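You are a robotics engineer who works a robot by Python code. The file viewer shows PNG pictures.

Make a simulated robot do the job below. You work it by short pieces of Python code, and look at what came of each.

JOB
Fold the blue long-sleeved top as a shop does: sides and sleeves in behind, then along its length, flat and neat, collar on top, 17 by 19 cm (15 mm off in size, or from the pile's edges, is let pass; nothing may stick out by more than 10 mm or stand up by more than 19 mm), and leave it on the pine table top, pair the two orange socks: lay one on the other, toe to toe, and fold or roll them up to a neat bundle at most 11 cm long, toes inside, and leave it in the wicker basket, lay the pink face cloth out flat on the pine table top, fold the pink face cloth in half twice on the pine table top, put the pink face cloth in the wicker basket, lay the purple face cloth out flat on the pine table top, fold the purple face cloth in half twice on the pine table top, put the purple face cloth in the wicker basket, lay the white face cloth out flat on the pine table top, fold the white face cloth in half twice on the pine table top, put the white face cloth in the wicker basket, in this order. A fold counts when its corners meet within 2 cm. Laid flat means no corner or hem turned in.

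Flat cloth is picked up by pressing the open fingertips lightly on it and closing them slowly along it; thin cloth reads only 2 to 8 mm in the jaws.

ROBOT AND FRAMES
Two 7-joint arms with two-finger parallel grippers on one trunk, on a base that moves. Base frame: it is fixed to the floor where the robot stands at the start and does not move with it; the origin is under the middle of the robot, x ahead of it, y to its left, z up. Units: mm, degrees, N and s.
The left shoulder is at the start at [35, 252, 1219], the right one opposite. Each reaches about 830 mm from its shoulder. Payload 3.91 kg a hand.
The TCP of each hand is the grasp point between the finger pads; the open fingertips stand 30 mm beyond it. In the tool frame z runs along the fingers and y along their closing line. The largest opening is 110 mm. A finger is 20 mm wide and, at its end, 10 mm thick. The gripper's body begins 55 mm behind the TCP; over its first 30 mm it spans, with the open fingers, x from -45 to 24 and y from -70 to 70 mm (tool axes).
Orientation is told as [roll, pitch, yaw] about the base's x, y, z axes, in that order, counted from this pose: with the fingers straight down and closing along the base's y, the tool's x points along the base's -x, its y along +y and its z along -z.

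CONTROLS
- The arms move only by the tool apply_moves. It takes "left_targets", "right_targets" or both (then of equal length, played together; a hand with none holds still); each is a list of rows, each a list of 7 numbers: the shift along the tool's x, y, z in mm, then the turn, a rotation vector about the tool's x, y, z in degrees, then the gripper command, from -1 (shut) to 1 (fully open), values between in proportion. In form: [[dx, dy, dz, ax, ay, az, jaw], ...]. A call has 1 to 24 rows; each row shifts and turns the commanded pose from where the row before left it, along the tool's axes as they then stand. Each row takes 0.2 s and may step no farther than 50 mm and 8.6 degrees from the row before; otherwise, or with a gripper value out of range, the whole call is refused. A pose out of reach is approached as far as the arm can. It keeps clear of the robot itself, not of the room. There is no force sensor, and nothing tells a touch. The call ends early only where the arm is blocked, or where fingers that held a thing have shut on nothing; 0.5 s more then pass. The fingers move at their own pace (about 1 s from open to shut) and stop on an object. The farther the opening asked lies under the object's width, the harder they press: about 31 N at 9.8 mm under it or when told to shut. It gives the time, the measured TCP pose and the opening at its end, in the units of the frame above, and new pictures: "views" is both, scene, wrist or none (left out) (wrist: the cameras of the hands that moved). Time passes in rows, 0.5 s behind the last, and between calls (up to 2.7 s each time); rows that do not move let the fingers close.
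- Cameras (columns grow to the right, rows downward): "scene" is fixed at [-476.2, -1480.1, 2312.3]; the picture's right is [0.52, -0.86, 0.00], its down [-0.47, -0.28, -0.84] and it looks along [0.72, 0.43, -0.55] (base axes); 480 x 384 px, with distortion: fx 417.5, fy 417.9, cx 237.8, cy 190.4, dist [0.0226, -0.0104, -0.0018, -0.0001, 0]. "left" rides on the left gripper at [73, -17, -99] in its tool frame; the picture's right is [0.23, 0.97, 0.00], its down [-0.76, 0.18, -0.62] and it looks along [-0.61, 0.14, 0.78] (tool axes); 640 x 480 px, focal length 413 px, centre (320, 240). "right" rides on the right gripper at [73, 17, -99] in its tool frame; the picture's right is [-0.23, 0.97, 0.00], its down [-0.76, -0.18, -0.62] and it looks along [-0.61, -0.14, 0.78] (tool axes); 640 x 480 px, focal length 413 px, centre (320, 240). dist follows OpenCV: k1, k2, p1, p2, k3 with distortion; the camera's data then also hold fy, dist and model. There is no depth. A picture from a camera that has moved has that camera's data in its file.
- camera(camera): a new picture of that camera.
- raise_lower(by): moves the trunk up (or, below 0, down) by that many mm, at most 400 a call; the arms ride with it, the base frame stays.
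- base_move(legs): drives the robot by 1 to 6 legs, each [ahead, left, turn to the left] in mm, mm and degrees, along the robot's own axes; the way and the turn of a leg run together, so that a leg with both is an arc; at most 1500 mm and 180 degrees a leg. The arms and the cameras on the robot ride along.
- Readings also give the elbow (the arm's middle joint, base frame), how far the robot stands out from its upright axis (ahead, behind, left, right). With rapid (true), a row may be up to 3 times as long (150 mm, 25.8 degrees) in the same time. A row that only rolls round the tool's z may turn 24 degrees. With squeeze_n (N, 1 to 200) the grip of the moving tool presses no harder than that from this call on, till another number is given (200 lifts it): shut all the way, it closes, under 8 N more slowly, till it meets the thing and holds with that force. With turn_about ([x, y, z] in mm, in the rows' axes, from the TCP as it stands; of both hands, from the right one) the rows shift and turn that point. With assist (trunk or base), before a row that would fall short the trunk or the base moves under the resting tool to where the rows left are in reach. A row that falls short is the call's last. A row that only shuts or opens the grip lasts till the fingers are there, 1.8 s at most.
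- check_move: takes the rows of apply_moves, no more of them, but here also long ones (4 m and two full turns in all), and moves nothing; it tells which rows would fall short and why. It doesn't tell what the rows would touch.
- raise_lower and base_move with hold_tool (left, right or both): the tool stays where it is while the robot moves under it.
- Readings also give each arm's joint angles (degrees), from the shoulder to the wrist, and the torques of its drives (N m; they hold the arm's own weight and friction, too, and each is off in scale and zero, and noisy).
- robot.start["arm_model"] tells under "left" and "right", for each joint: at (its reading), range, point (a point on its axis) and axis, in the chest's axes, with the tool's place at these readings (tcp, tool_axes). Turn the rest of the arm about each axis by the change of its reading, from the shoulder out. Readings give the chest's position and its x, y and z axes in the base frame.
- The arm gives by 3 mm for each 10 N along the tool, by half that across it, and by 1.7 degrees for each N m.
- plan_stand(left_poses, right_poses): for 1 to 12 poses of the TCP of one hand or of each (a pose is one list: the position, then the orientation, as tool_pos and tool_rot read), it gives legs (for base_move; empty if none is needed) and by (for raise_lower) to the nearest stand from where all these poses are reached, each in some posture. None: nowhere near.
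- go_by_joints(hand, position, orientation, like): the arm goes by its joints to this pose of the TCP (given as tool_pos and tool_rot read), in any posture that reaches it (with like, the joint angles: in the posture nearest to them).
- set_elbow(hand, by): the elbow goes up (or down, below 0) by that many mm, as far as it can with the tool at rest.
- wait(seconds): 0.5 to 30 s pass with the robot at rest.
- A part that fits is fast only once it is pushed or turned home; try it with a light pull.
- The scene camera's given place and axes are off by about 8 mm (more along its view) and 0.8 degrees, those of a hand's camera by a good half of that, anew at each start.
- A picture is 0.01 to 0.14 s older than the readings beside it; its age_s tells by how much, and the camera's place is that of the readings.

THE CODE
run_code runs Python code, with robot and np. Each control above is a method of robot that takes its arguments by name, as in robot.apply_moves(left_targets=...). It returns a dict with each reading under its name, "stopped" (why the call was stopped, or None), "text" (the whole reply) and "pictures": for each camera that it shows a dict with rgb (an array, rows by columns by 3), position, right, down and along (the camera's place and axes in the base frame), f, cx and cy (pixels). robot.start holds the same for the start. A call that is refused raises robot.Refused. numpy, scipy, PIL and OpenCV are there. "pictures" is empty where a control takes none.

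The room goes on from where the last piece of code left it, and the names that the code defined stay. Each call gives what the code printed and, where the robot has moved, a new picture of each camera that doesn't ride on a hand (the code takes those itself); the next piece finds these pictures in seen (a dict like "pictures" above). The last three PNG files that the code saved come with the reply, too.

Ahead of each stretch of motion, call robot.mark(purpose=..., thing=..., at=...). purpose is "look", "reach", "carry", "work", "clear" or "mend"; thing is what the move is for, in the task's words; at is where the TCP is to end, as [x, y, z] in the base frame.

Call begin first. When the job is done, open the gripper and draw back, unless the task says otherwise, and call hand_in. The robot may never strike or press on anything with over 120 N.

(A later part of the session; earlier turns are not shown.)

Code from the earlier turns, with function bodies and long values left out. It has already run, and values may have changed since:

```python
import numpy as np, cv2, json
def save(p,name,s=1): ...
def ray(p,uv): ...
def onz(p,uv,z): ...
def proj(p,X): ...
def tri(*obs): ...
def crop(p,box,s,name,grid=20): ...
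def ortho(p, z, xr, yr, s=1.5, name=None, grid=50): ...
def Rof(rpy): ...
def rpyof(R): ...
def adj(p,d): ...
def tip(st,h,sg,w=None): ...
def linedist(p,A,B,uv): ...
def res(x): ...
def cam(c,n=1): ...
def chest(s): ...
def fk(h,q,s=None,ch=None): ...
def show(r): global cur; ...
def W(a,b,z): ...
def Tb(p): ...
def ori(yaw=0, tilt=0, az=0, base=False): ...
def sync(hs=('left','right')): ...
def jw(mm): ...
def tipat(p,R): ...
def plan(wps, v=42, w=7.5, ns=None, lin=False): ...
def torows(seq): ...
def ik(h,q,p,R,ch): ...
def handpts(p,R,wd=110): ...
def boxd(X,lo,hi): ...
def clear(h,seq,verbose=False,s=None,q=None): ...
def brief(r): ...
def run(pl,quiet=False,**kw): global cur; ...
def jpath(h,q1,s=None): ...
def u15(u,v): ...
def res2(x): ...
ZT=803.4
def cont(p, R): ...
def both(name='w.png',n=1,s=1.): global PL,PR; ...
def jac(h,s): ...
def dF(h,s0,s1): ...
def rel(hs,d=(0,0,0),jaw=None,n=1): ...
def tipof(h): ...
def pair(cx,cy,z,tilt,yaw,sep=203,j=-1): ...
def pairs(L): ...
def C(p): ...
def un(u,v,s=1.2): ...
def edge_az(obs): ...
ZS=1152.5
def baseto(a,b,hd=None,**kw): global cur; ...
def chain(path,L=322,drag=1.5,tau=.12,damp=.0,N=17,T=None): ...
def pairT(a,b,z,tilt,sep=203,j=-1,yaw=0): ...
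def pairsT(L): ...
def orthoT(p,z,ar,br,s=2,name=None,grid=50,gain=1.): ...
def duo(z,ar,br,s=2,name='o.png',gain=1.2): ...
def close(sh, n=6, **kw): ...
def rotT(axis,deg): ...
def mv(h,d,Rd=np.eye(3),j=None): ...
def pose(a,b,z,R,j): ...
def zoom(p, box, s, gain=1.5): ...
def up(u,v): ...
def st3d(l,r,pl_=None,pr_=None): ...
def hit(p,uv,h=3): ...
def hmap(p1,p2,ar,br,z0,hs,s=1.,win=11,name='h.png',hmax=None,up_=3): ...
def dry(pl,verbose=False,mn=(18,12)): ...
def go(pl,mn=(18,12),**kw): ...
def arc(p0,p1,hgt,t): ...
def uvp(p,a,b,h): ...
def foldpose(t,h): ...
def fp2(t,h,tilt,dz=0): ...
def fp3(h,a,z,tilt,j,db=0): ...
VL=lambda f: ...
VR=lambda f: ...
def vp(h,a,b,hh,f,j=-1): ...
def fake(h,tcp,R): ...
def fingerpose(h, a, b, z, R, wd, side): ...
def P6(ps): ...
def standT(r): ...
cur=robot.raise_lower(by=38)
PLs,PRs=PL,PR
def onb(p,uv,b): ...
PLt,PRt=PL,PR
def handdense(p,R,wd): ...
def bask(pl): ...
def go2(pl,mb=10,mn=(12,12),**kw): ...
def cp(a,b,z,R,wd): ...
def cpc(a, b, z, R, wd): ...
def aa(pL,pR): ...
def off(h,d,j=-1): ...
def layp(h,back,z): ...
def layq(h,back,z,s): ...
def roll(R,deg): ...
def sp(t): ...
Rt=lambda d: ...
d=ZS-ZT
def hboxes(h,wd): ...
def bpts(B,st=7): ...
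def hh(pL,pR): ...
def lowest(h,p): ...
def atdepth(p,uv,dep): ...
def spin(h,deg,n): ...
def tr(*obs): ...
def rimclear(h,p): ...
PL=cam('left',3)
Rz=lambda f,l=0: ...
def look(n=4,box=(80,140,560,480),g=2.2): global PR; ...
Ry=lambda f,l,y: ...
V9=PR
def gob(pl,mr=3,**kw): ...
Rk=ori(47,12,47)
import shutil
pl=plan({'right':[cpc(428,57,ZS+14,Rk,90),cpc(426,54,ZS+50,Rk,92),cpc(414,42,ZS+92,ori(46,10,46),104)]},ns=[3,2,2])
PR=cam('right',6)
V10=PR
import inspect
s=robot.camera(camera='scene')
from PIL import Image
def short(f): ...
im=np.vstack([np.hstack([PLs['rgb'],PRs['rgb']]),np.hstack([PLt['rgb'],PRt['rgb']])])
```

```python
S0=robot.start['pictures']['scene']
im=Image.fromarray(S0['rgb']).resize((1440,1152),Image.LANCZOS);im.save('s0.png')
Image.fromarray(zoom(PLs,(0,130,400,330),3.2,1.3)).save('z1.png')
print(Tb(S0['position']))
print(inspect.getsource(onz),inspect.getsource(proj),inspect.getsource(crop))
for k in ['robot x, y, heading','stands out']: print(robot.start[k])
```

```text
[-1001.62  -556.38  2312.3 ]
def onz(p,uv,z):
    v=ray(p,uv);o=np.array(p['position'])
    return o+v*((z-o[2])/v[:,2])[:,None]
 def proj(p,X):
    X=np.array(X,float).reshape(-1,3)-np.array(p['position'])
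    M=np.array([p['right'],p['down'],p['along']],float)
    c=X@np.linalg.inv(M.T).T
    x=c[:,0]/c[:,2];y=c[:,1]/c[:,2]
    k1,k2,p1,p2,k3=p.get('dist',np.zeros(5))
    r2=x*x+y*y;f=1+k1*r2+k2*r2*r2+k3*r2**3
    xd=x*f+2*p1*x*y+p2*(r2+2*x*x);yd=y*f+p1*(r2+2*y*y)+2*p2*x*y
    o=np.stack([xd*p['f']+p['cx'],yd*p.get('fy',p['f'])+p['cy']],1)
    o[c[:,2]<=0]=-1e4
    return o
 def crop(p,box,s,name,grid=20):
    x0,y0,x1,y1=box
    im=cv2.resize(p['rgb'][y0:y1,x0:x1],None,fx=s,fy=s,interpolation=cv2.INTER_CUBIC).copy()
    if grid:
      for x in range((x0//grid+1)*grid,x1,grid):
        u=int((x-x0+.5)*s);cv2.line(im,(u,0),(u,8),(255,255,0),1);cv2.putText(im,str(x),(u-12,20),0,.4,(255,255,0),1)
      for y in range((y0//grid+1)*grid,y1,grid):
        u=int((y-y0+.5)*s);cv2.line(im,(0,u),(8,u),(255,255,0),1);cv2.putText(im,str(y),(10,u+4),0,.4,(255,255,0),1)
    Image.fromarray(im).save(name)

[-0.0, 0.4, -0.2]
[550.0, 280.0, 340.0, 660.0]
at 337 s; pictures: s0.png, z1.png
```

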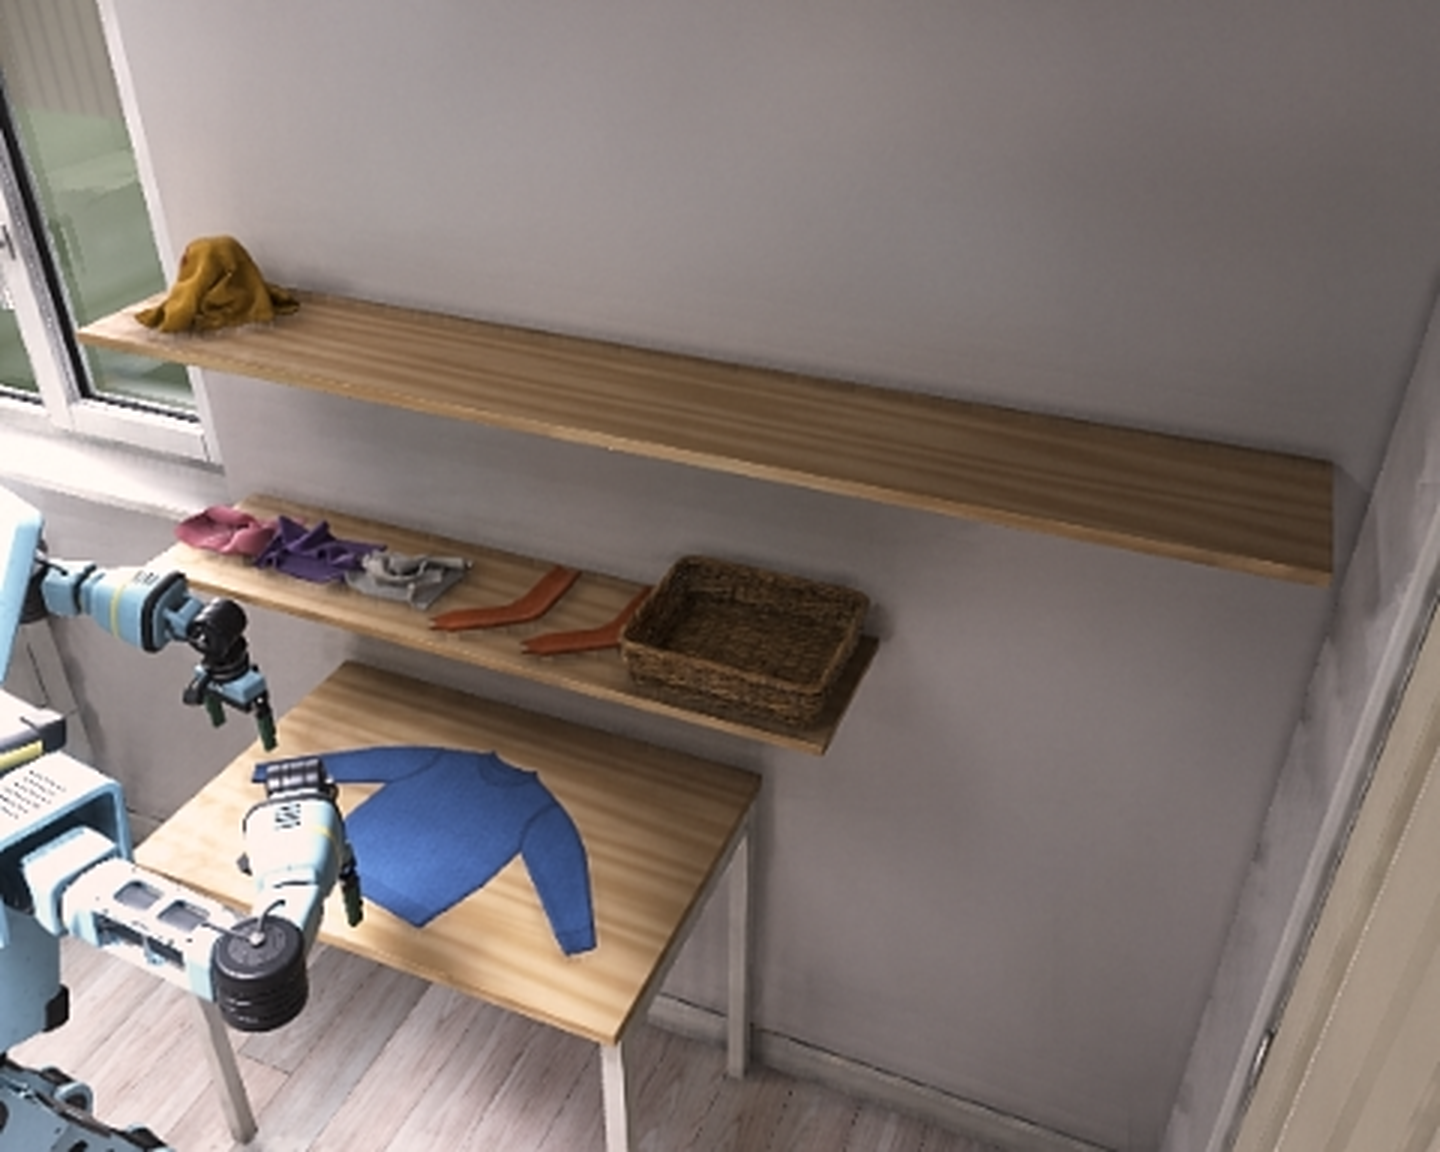

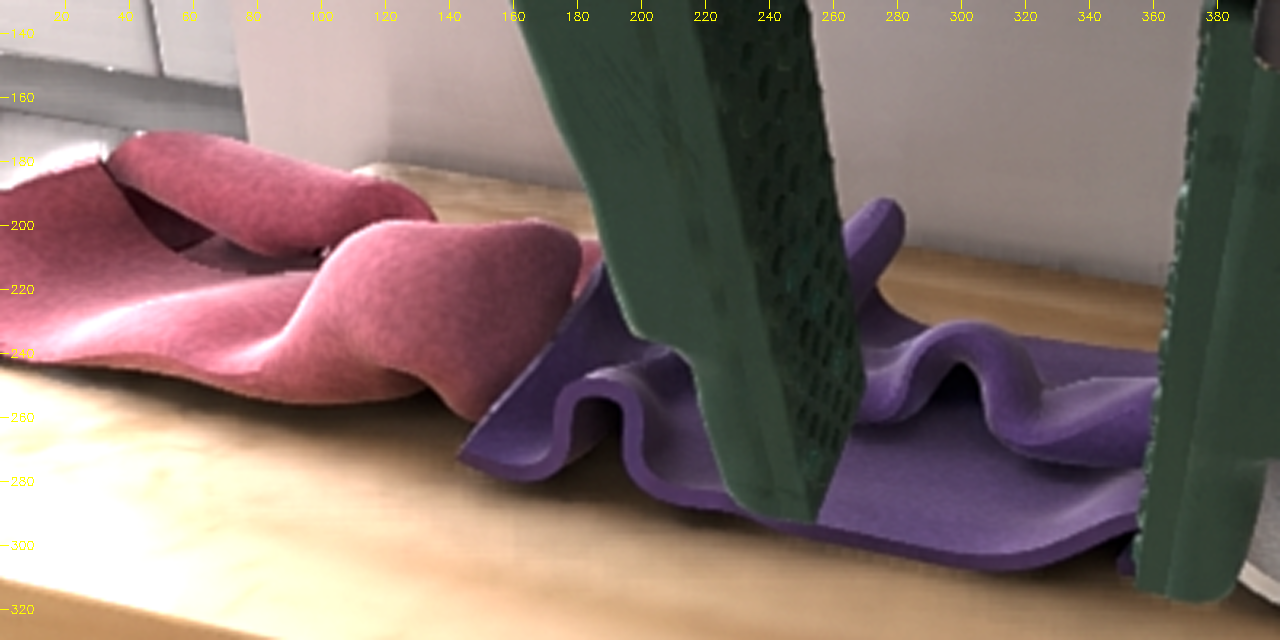

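```python
RLv=ori(15,14,15)
pl=plan({'left':[pose(345,790,1262,ori(-10,20,-10),jw(15)),pose(385,935,1258,RLv,jw(4))],
         'right':[pose(330,120,1290,ori(40,20,40),jw(60)),pose(215,300,1240,ori(30,20,30),jw(30))]})
bask(pl);dry(pl,mn=(12,12))
```

```text
left basket 467.0 at 0; right basket 17.0 at 0; 
left min clear shelf/upper/table/wall [100.  26. 419. 178.] ikerr 0.0 q_end [ 111.   47.  -70.   58.   75. -107.   22.] elb [ 359.  154. 1324.]
right min clear shelf/upper/table/wall [ 91.   2. 427. 118.] ikerr 0.3 q_end [110.  45. -69. 119.  98. -98.  46.] elb [ 505. -781. 1323.]
rows 10 room 2 arm-arm 384.0 384.0 at 0 | every row is in reach | NOT OK
at 337 s; pictures: scene
```

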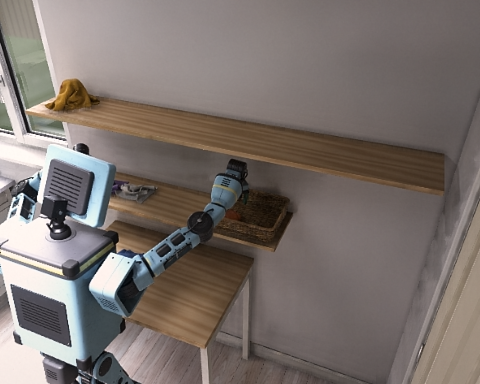

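```python
pl=plan({'left':[pose(340,730,1260,ori(-20,22,-20),jw(20)),pose(355,830,1260,ori(0,18,0),jw(10)),pose(385,935,1258,RLv,jw(4))],
         'right':[pose(395,60,1268,ori(44,20,44),jw(80)),pose(310,150,1275,ori(38,25,38),jw(55)),pose(215,300,1240,ori(30,20,30),jw(30))]})
robot.mark(purpose='reach',thing='pink face cloth',at=[float(x) for x in pl['left'][-1][0]])
r=go2(pl)
both('x.png',3)
Image.fromarray(zoom(PL,(0,0,640,480),2,1.1)).save('z1.png')
```

```text
left basket 467.0 at 0; right basket 17.0 at 0; 
left min clear shelf/upper/table/wall [100.  27. 419. 178.] ikerr 0.0 q_end [ 111.   47.  -70.   58.   75. -107.   22.] elb [ 359.  154. 1324.]
right min clear shelf/upper/table/wall [ 91.  22. 427. 118.] ikerr 0.2 q_end [111.  45. -69. 119.  99. -98.  46.] elb [ 504. -782. 1325.]
rows 10 room 22 arm-arm 384.0 384.0 at 0 | every row is in reach | OK
t 340.2 stopped None
  left tip(T) [ 386.   935.7 1257.6] dev [ 1.   0.9 -0.4] 0.3 w 4.5 elb(T) [  67.  935. 1319.] q [109, 47, -66, 57, 73, -108, 22] tq [19.6, -2.6, 5.7, 3.1, -0.1, 0.2, 0.1]
  right tip(T) [ 214.9  298.3 1239.9] dev [ 0.  -1.7 -0.1] 0.4 w 29.7 elb(T) [  65.  -14. 1332.] q [112, 46, -72, 119, 100, -96, 44] tq [15.7, 0.2, 7.5, -2.2, -0.2, 0.3, -0.0]
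at 340 s; pictures: scene, x.png, z1.png
```

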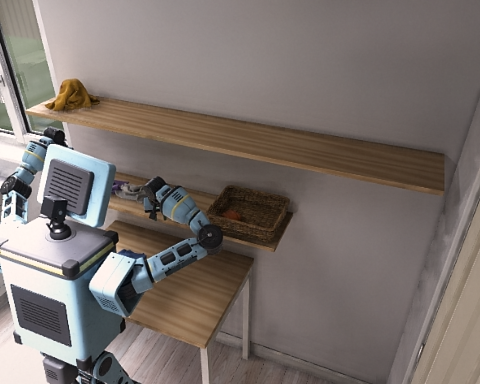

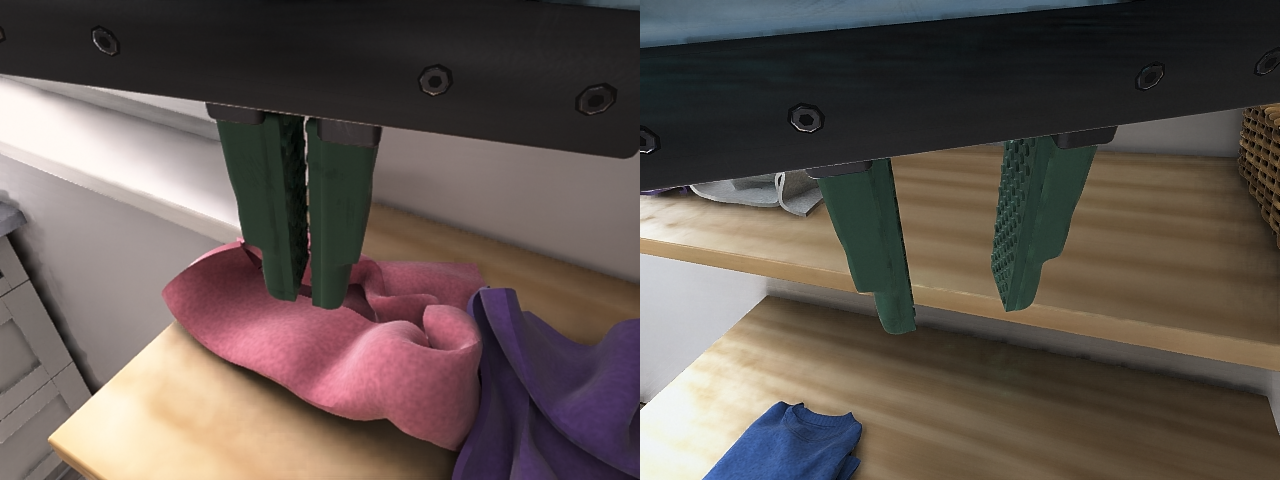

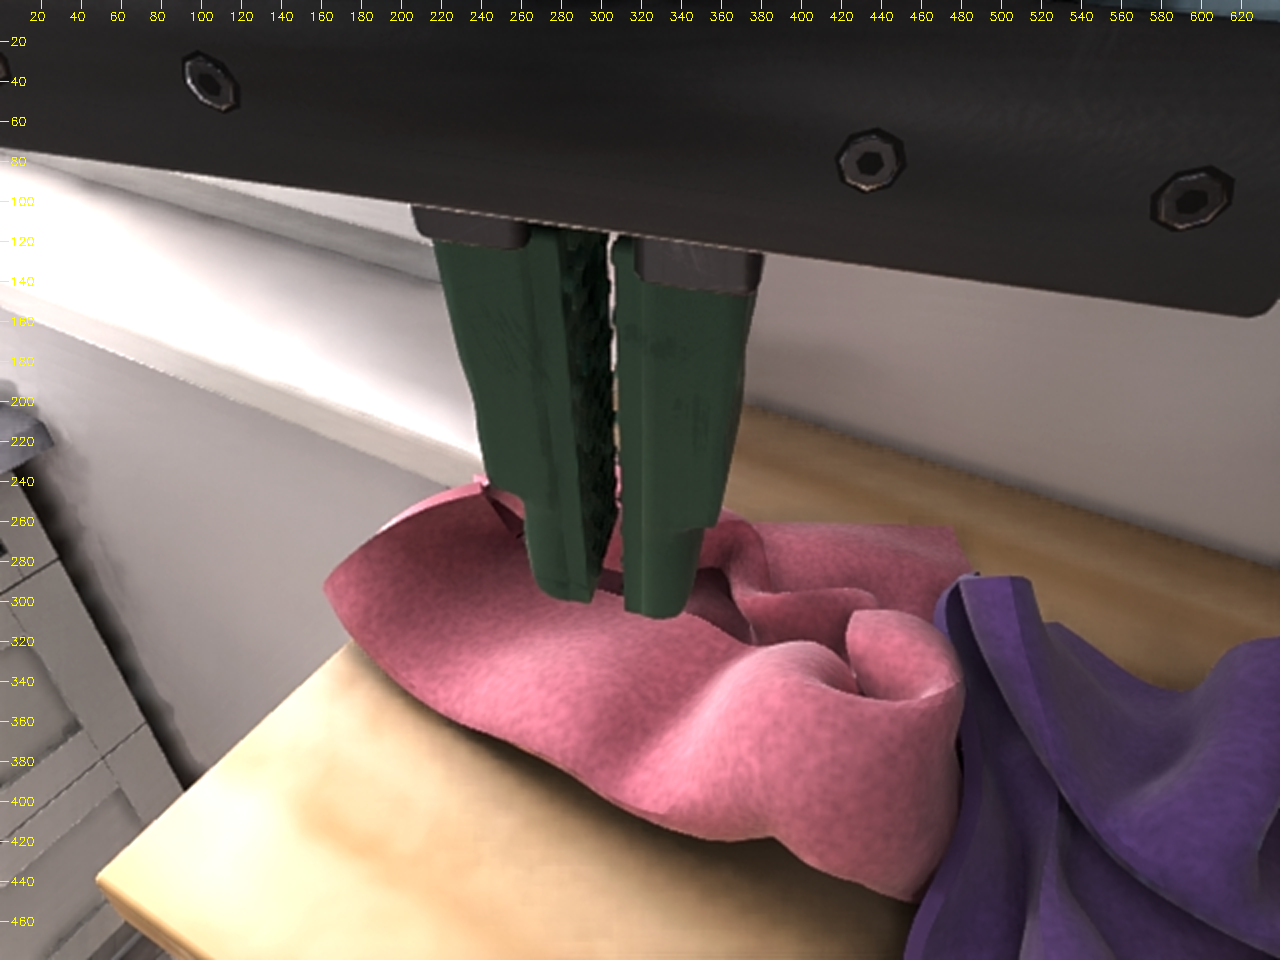

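```python
PLp=PL
S0c=dict(S0);S0c['cam']='scene'
print('FR corner',tr((PLp,(458,451)),(PLs,(148,261))))
print('notch',tr((PLp,(386,418)),(PLs,(131,247))))
print('back-left kink',tr((PLp,(242,241)),(PLs,(32,180))))
X,e=tri((C(PLp),up(162,291)),(C(S0c),(177/3,528/3)));print('FL corner',Tb(X)-[0,0,ZS],e)
print('hem on shelf', hit(PLp,[(458,451),(386,418),(345,418),(260,373),(200,342),(475,262),(48,440),(175,321),(372,203)],d+2 if np.isscalar(d) else ZS-ZT+2))
for h in (20,30,40,50,60): print(h,hit(PLp,[(162,291)],ZS-ZT+h))
crop(S0,(50,160,165,210),11,'s.png')
Image.fromarray(zoom(PLp,(140,220,540,480),3.2,1.2)).save('z1.png')
orthoT(PLp,ZS+5,(300,600),(760,1120),3,'o.png')
```

```text
FR corner (array([406., 865.,   9.]), [4.3, 4.3])
notch (array([415., 896.,   7.]), [5.0, 5.0])
back-left kink (array([ 461., 1025.,   37.]), [0.8, 0.8])
FL corner [ 416.08 1051.84   16.  ] [2.2, 2.2]
hem on shelf [[ 414.2  861.2]
 [ 412.9  899.2]
 [ 402.3  918.2]
 [ 403.1  972.1]
 [ 403.3 1015.5]
 [ 571.   881.5]
 [ 321.7 1039.8]
 [ 408.3 1039.8]
 [ 607.6  983.7]]
20 [[ 412.2 1050.3]]
30 [[ 405.6 1041.7]]
40 [[ 399.  1033.1]]
50 [[ 392.5 1024.5]]
60 [[ 385.9 1016. ]]
at 340 s; pictures: s.png, z1.png, o.png
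```

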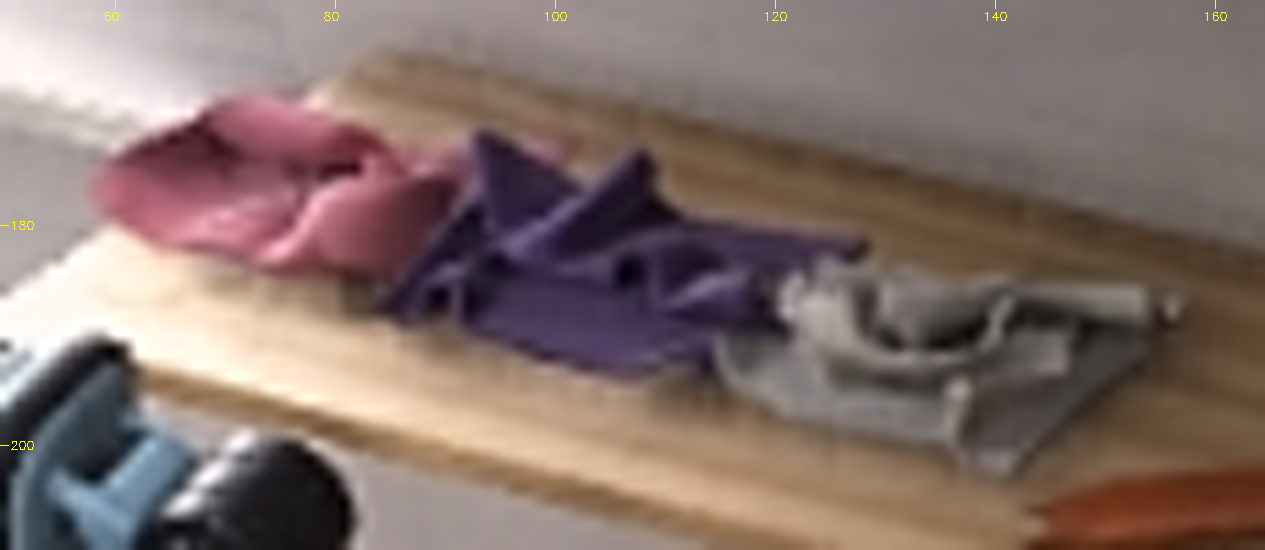

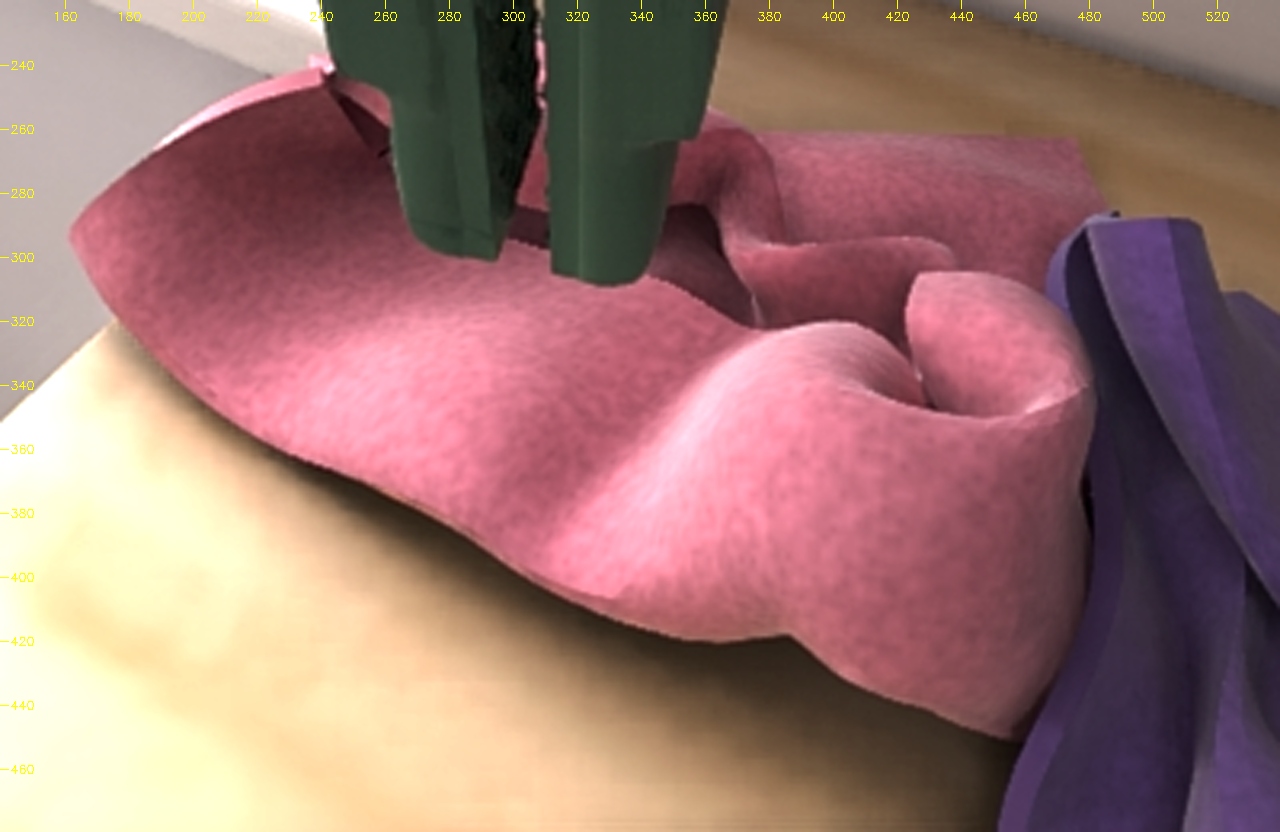

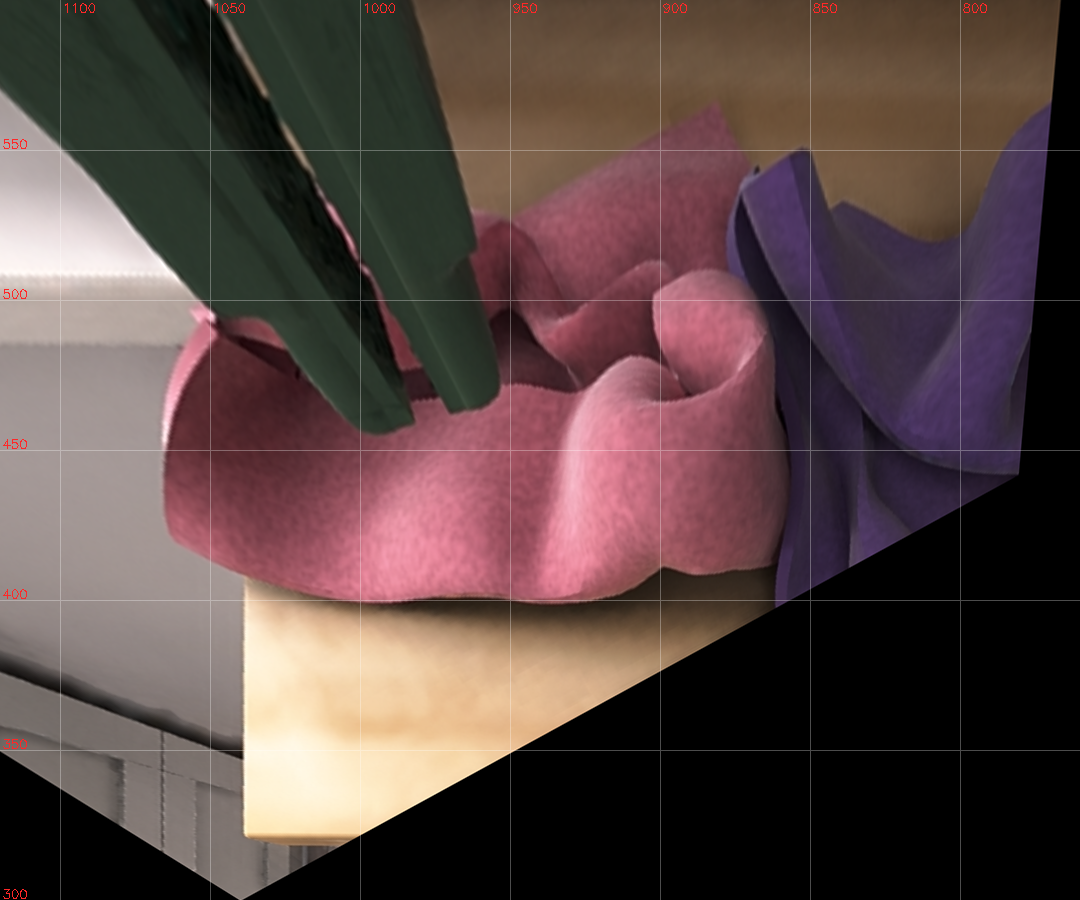

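```python
PLp=cam('left',16);PLp['cam']='left'
Image.fromarray(zoom(PLp,(150,225,310,400),6,1.0)).save('z1.png')
Image.fromarray(zoom(PLp,(270,340,490,470),6,1.5)).save('z2.png')
Image.fromarray(zoom(PLs,(0,160,190,290),7,1.1)).save('z3.png')
```

```text
at 340 s; pictures: z1.png, z2.png, z3.png
```

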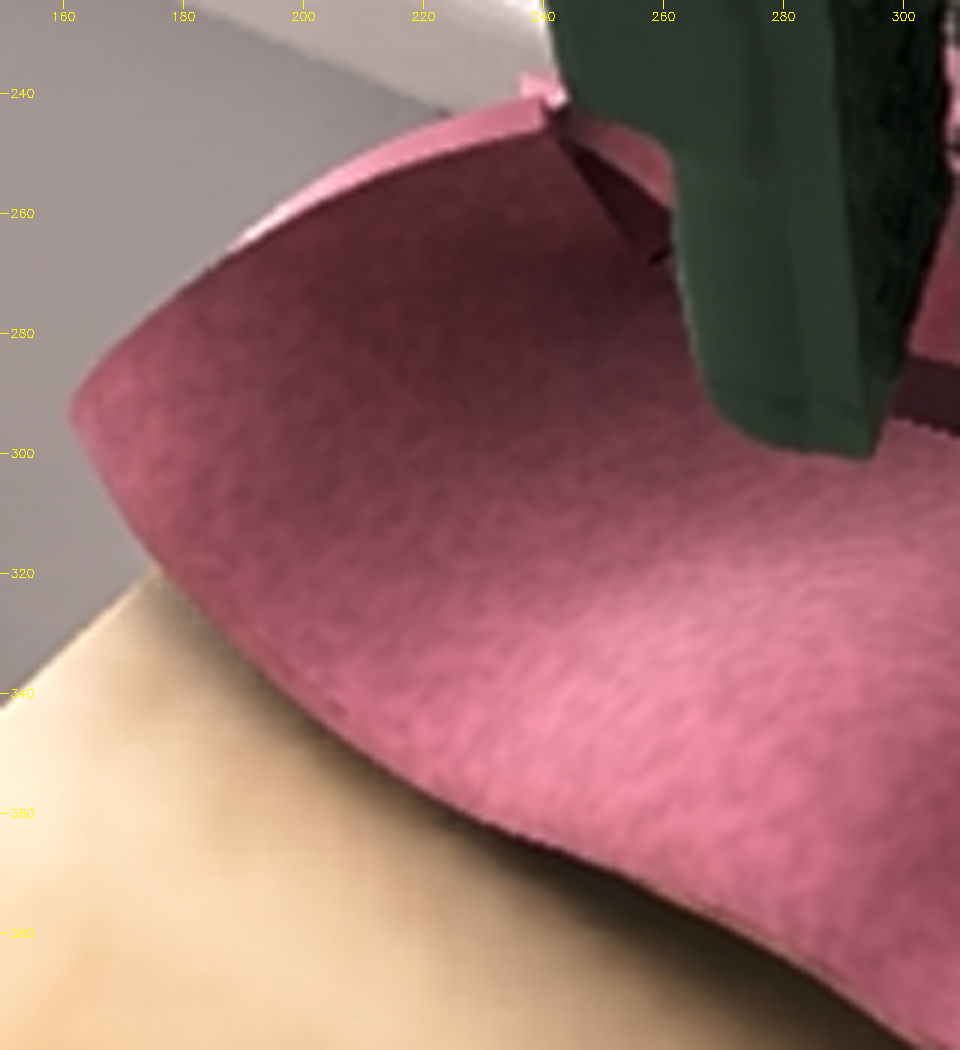

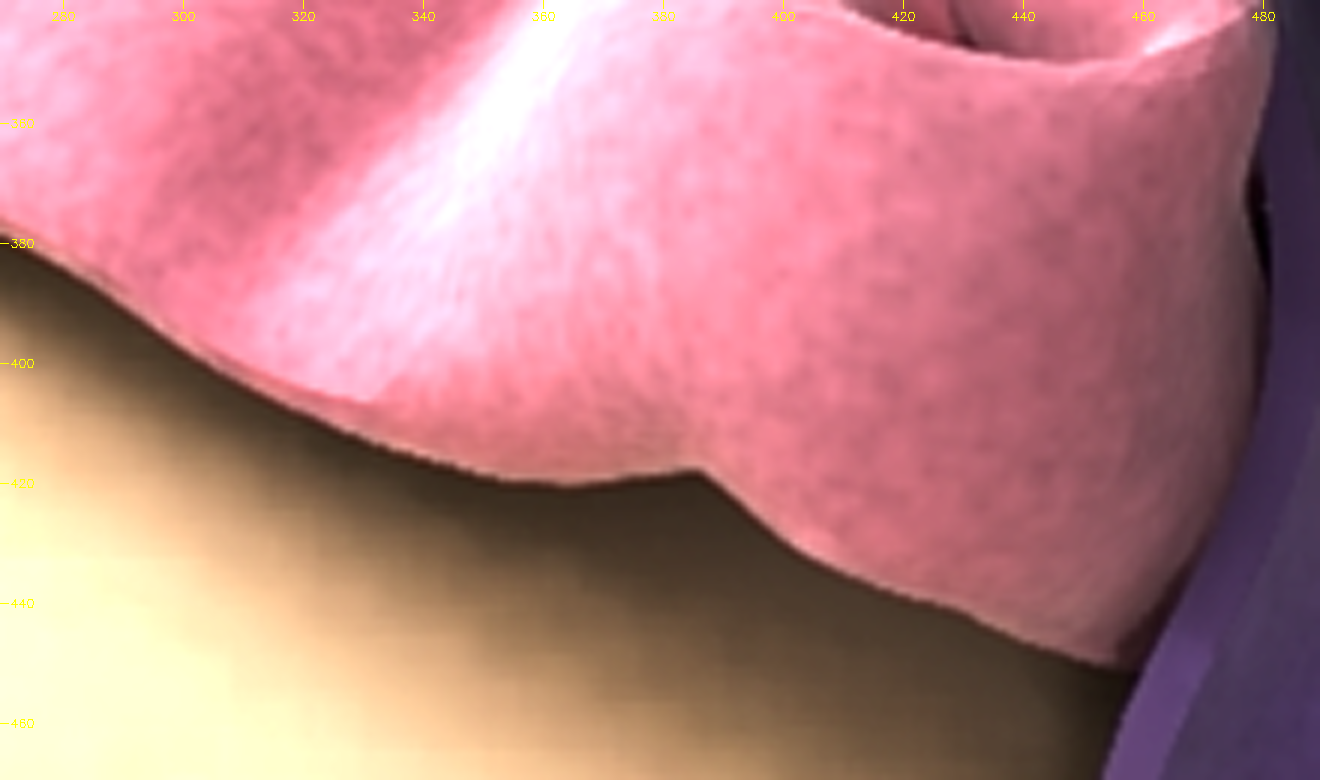

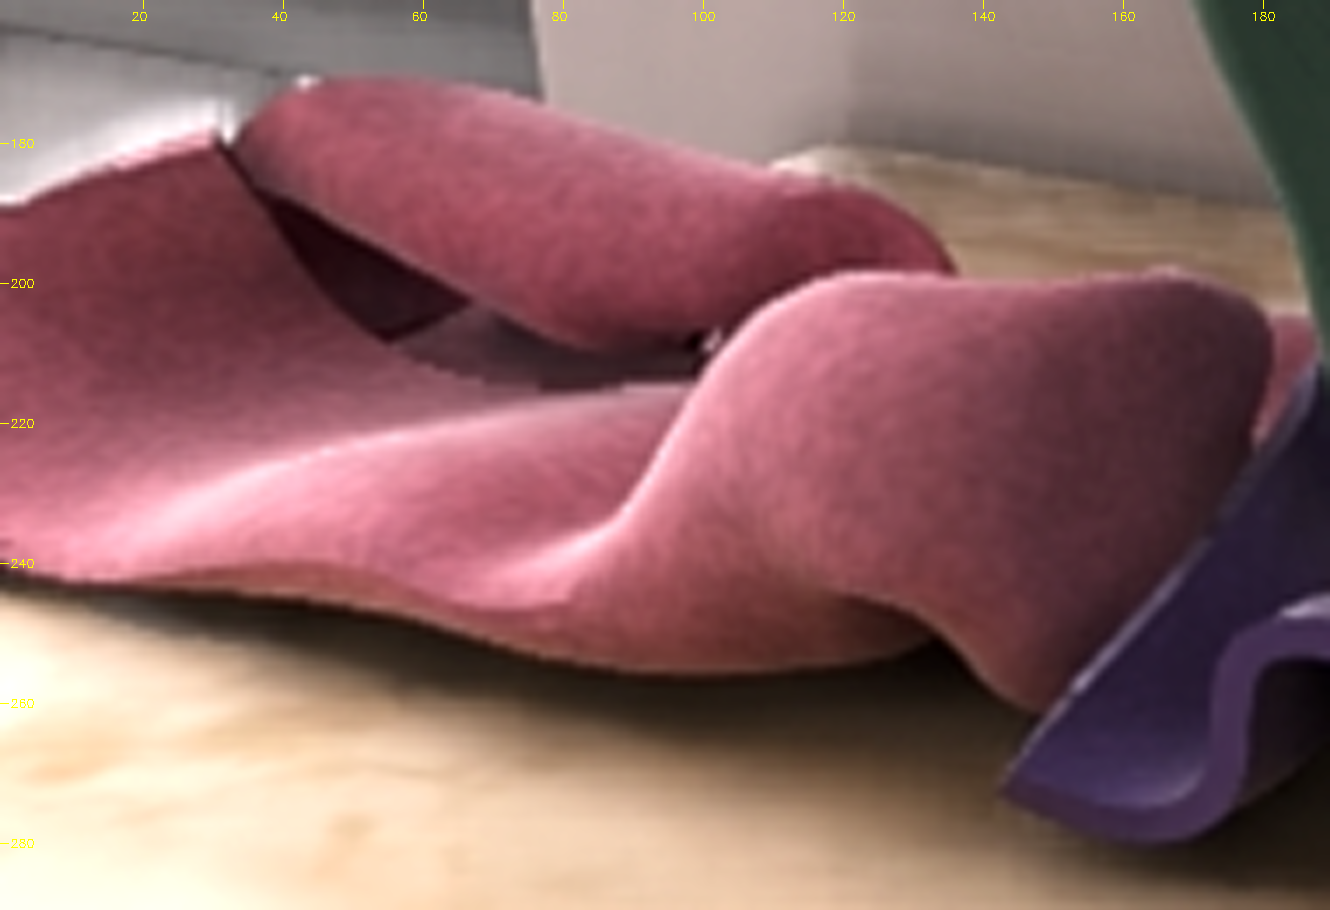

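```python
RLg=ori(5,24,5)
pl=plan({'left':[pose(415,1022,ZS+72,RLg,jw(50))]},v=30)
robot.mark(purpose='reach',thing='pink face cloth',at=[float(x) for x in pl['left'][-1][0]])
r=go(pl,mn=(12,12))
PL=cam('left',8);PL['cam']='left';PLq=PL
Image.fromarray(zoom(PL,(120,120,560,440),3,1.1)).save('z1.png')
```

```text
left min clear shelf/upper/table/wall [ 67.  27. 422. 175.] ikerr 0.0 q_end [103.  51. -61.  49.  70. -93.  -1.] elb [ 344.  170. 1296.]
rows 4 room 38 arm-arm 384.0 384.0 at 0 | every row is in reach | OK
t 341.4 stopped None
  left tip(T) [ 416.5 1022.8 1223.9] dev [ 1.5  0.9 -0.6] 0.3 w 50.1 elb(T) [  50.  956. 1302.] q [106, 52, -66, 48, 74, -91, -1] tq [18.8, -3.1, 5.4, 3.7, -0.1, 0.4, 0.1]
  right tip(T) [ 215.1  298.1 1240.3] dev [ 0.2 -1.9  0.3] 0.4 w 29.7 elb(T) [  66.  -14. 1331.] q [113, 46, -72, 119, 100, -96, 44] tq [15.6, -0.7, 7.4, -1.7, -0.3, 0.2, -0.0]
at 341 s; pictures: scene, z1.png
```

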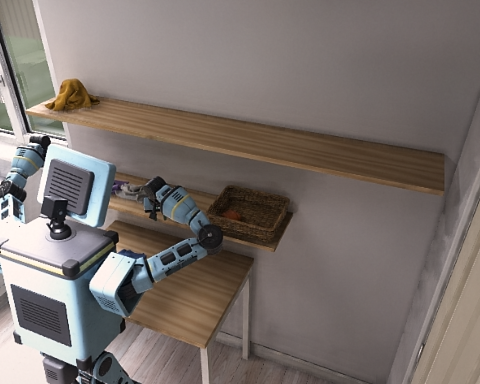

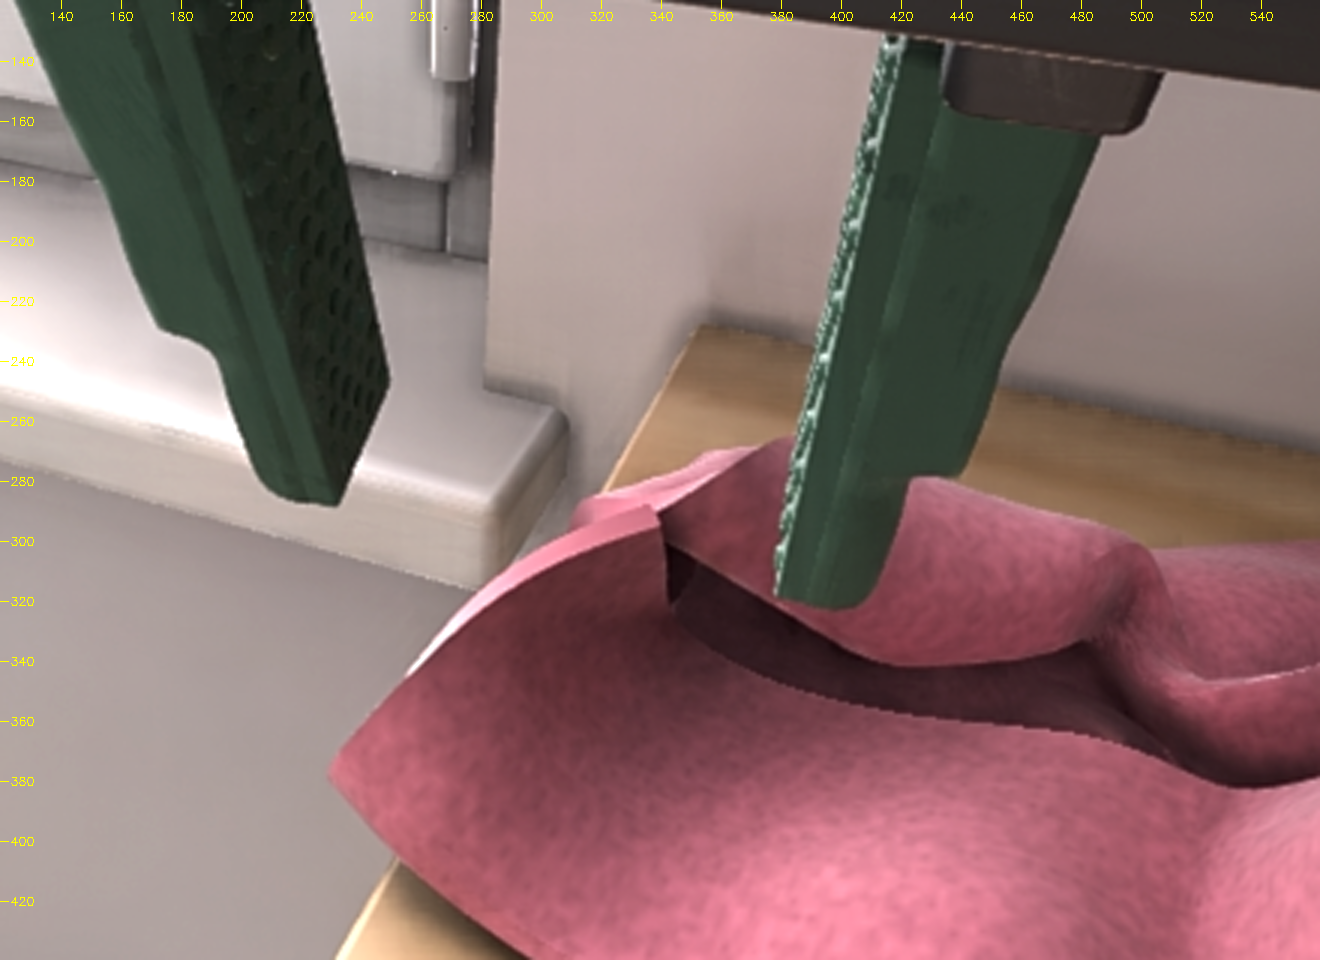

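```python
print('C1',tr((PLp,(240,246)),(PLq,(339,294)),(PLs,(30,180))))
print('FL',tr((PLp,(162,292)),(PLq,(229,377))))
def curve3(p1,c1,p2,c2,z0=None):
    # match points of polyline c1 (view p1) on polyline c2 (view p2) by least ray distance
    z0=ZS if z0 is None else z0
    c2=np.array(c2,float);t=np.linspace(0,len(c2)-1,40*len(c2));D=np.stack([np.interp(t,np.arange(len(c2)),c2[:,i]) for i in(0,1)],1)
    out=[]
    for u in c1:
        best=min(((tri((C(p1),up(*u)),(C(p2),up(*v))),v) for v in D),key=lambda x:x[0][1][0])
        out.append(Tb(best[0][0])-[0,0,z0]);print(u,'->',best[1].round(),out[-1].round(),best[0][1][0])
    return np.array(out)
_=curve3(PLp,[(220,251),(200,260),(187,267),(172,280)],PLq,[(339,294),(320,300),(300,308),(280,322),(256,345),(240,362),(229,377)])
print('back hem')
_=curve3(PLs,[(40,192),(48,203),(60,210),(80,214)],PLq,[(339,294),(342,318),(350,330),(370,345),(400,355),(440,360),(480,365),(510,375)])
print('ridge',tr((PLs,(43,171)),(PLq,(362,271))),tr((PLs,(34,183)),(PLq,(341,298))))
for z in (25,37): print(z,hit(PLq,[(339,294),(312,292),(400,338),(430,341),(380,267)],ZS-ZT+z))
```

```text
C1 (array([ 453., 1019.,   42.]), [0.5, 2.0, 1.7])
FL (array([ 415., 1054.,   14.]), [0.5, 0.5])
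(220, 251) -> [300. 308.] [ 452. 1036.   30.] 0.0
(200, 260) -> [280. 322.] [ 438. 1041.   31.] 0.0
(187, 267) -> [268. 333.] [ 428. 1042.   32.] 0.0
(172, 280) -> [247. 355.] [ 420. 1048.   24.] 0.0
back hem
(40, 192) -> [342. 318.] [ 458. 1015.   27.] 0.0
(48, 203) -> [366. 342.] [ 451. 1002.   21.] 0.8
(60, 210) -> [368. 344.] [ 464. 1001.    9.] 0.8
(80, 214) -> [404. 356.] [467. 982.   7.] 0.0
ridge (array([ 462., 1011.,   50.]), [2.6, 2.6]) (array([ 456., 1018.,   38.]), [1.6, 1.6])
25 [[ 479.5 1022.3]
 [ 475.1 1036.4]
 [ 456.9  986.3]
 [ 460.6  972.3]
 [ 518.1 1006. ]]
37 [[ 462.5 1019.5]
 [ 458.5 1032.2]
 [ 441.9  986.7]
 [ 445.3  974. ]
 [ 497.5 1004.7]]
at 341 s; pictures: none, as the robot has not moved
```

```python
pl=plan({'left':[pose(430,1033,ZS+42,RLg,jw(44)),pose(441,1034,ZS+16,RLg,jw(42))]},v=20)
robot.mark(purpose='reach',thing='pink face cloth',at=[float(x) for x in pl['left'][-1][0]])
r=go(pl,mn=(8,12))
PL=cam('left',4);PL['cam']='left'
Image.fromarray(zoom(PL,(120,120,560,440),2.5,1.1)).save('z1.png')
```

```text
left min clear shelf/upper/table/wall [ 11.  73. 415. 149.] ikerr 0.0 q_end [101.  48. -67.  40.  74. -84.  -6.] elb [ 362.  159. 1283.]
rows 4 room 81 arm-arm 384.0 384.0 at 0 | every row is in reach | OK
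t 342.7 stopped None
  left tip(T) [ 441.8 1034.6 1168.4] dev [ 0.7  0.6 -0.1] 0.3 w 41.1 elb(T) [  68.  940. 1283.] q [101, 48, -66, 39, 73, -84, -6] tq [20.2, -1.8, 4.6, 3.6, 0.0, 0.4, 0.1]
  right tip(T) [ 214.7  297.9 1240.3] dev [-0.3 -2.1  0.3] 0.4 w 29.7 elb(T) [  66.  -14. 1332.] q [113, 46, -72, 119, 100, -96, 44] tq [15.4, -0.2, 7.2, -2.1, -0.3, 0.3, 0.0]
at 343 s; pictures: scene, z1.png
```

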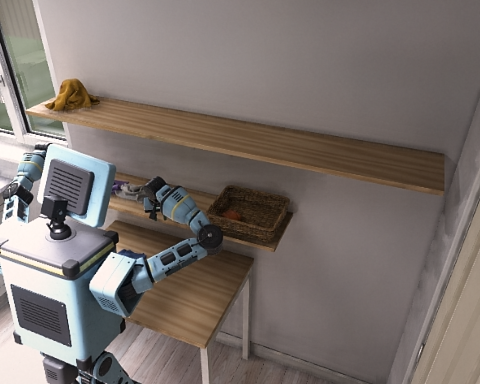

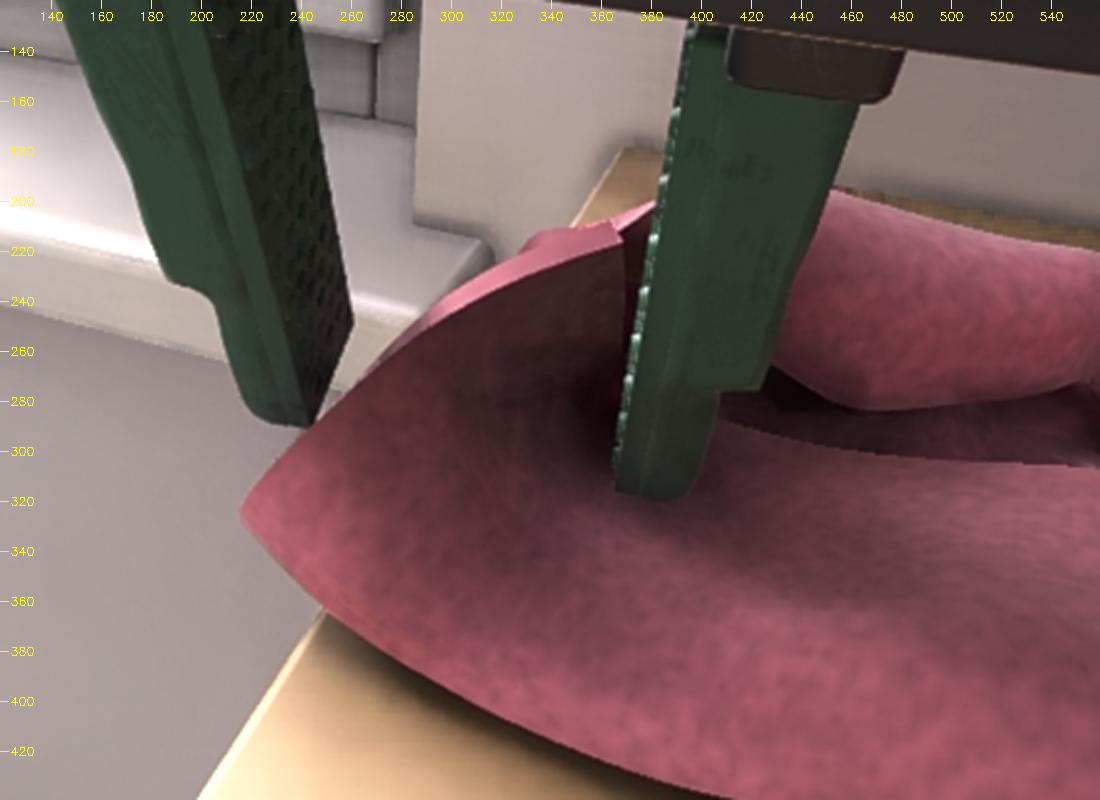

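```python
r=close({'left':(0,-7,1)},n=5)
PL=cam('left',4);PL['cam']='left'
Image.fromarray(zoom(PL,(120,120,560,440),2.5,1.1)).save('z1.png')
```

```text
t 344.1 stopped None
  left tip(T) [ 442.4 1027.5 1168.7] dev [ 1.4  0.5 -0.8] 0.3 w 3.0 elb(T) [  67.  942. 1282.] q [100, 48, -66, 41, 73, -84, -4] tq [21.0, -1.8, 4.8, 3.7, 0.0, 0.3, 0.1]
  right tip(T) [ 214.9  298.  1240. ] dev [ 0.1 -2.   0. ] 0.4 w 29.7 elb(T) [  66.  -14. 1331.] q [113, 46, -72, 119, 100, -96, 44] tq [15.8, -0.3, 7.4, -1.9, -0.3, 0.2, 0.0]
at 344 s; pictures: scene, z1.png
```

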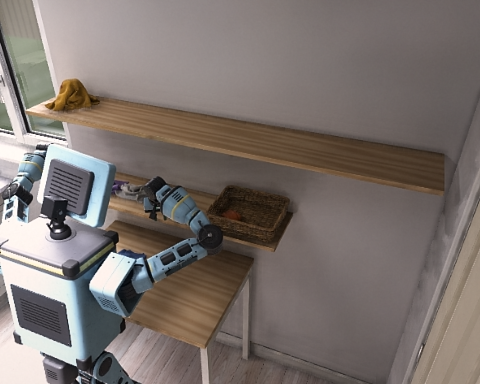

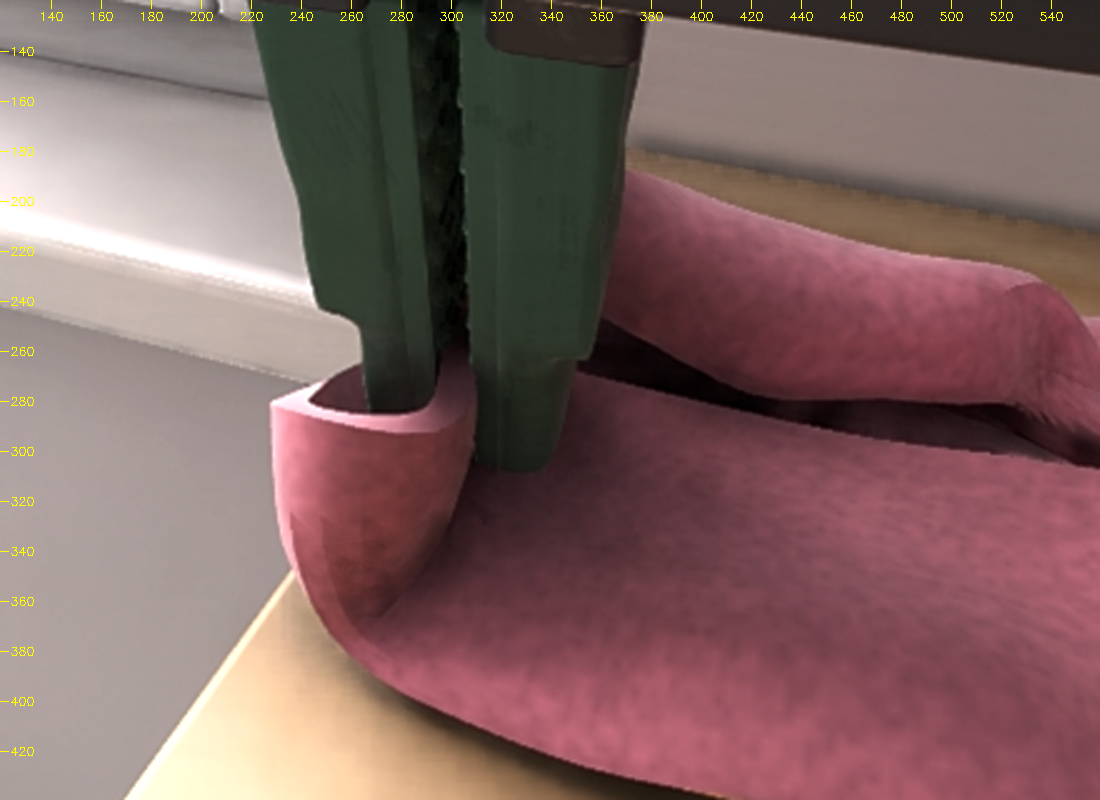

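```python
pl=plan({'left':[pose(425,1030,ZS+70,RLg,-1),pose(365,1035,ZS+135,ori(3,26,3),-1),pose(270,1020,ZS+175,ori(0,22,0),-1)]},v=30)
robot.mark(purpose='carry',thing='pink face cloth',at=[float(x) for x in pl['left'][-1][0]])
r=go(pl,mn=(12,12))
PL=cam('left',2);PL['cam']='left'
Image.fromarray(zoom(PL,(0,0,640,480),1.6,1.1)).save('z1.png')
```

```text
left min clear shelf/upper/table/wall [ 12.  17. 414. 149.] ikerr 0.0 q_end [ 117.   68.  -65.   74.   82. -112.    4.] elb [ 248.  212. 1320.]
rows 9 room 17 arm-arm 384.0 384.0 at 0 | every row is in reach | OK
t 346.9 stopped None
  left tip(T) [ 271.1 1020.9 1327.2] dev [ 1.1  0.8 -0.3] 0.2 w 3.0 elb(T) [ -33. 1010. 1316.] q [114, 67, -60, 74, 80, -113, 4] tq [14.5, -5.4, 5.9, 2.6, -0.0, 0.2, 0.0]
  right tip(T) [ 214.9  298.  1240.2] dev [-0.1 -2.1  0.2] 0.4 w 29.7 elb(T) [  63.  -14. 1334.] q [113, 47, -73, 119, 100, -95, 44] tq [15.8, -0.4, 6.9, -1.9, -0.2, 0.3, 0.0]
at 347 s; pictures: scene, z1.png
```

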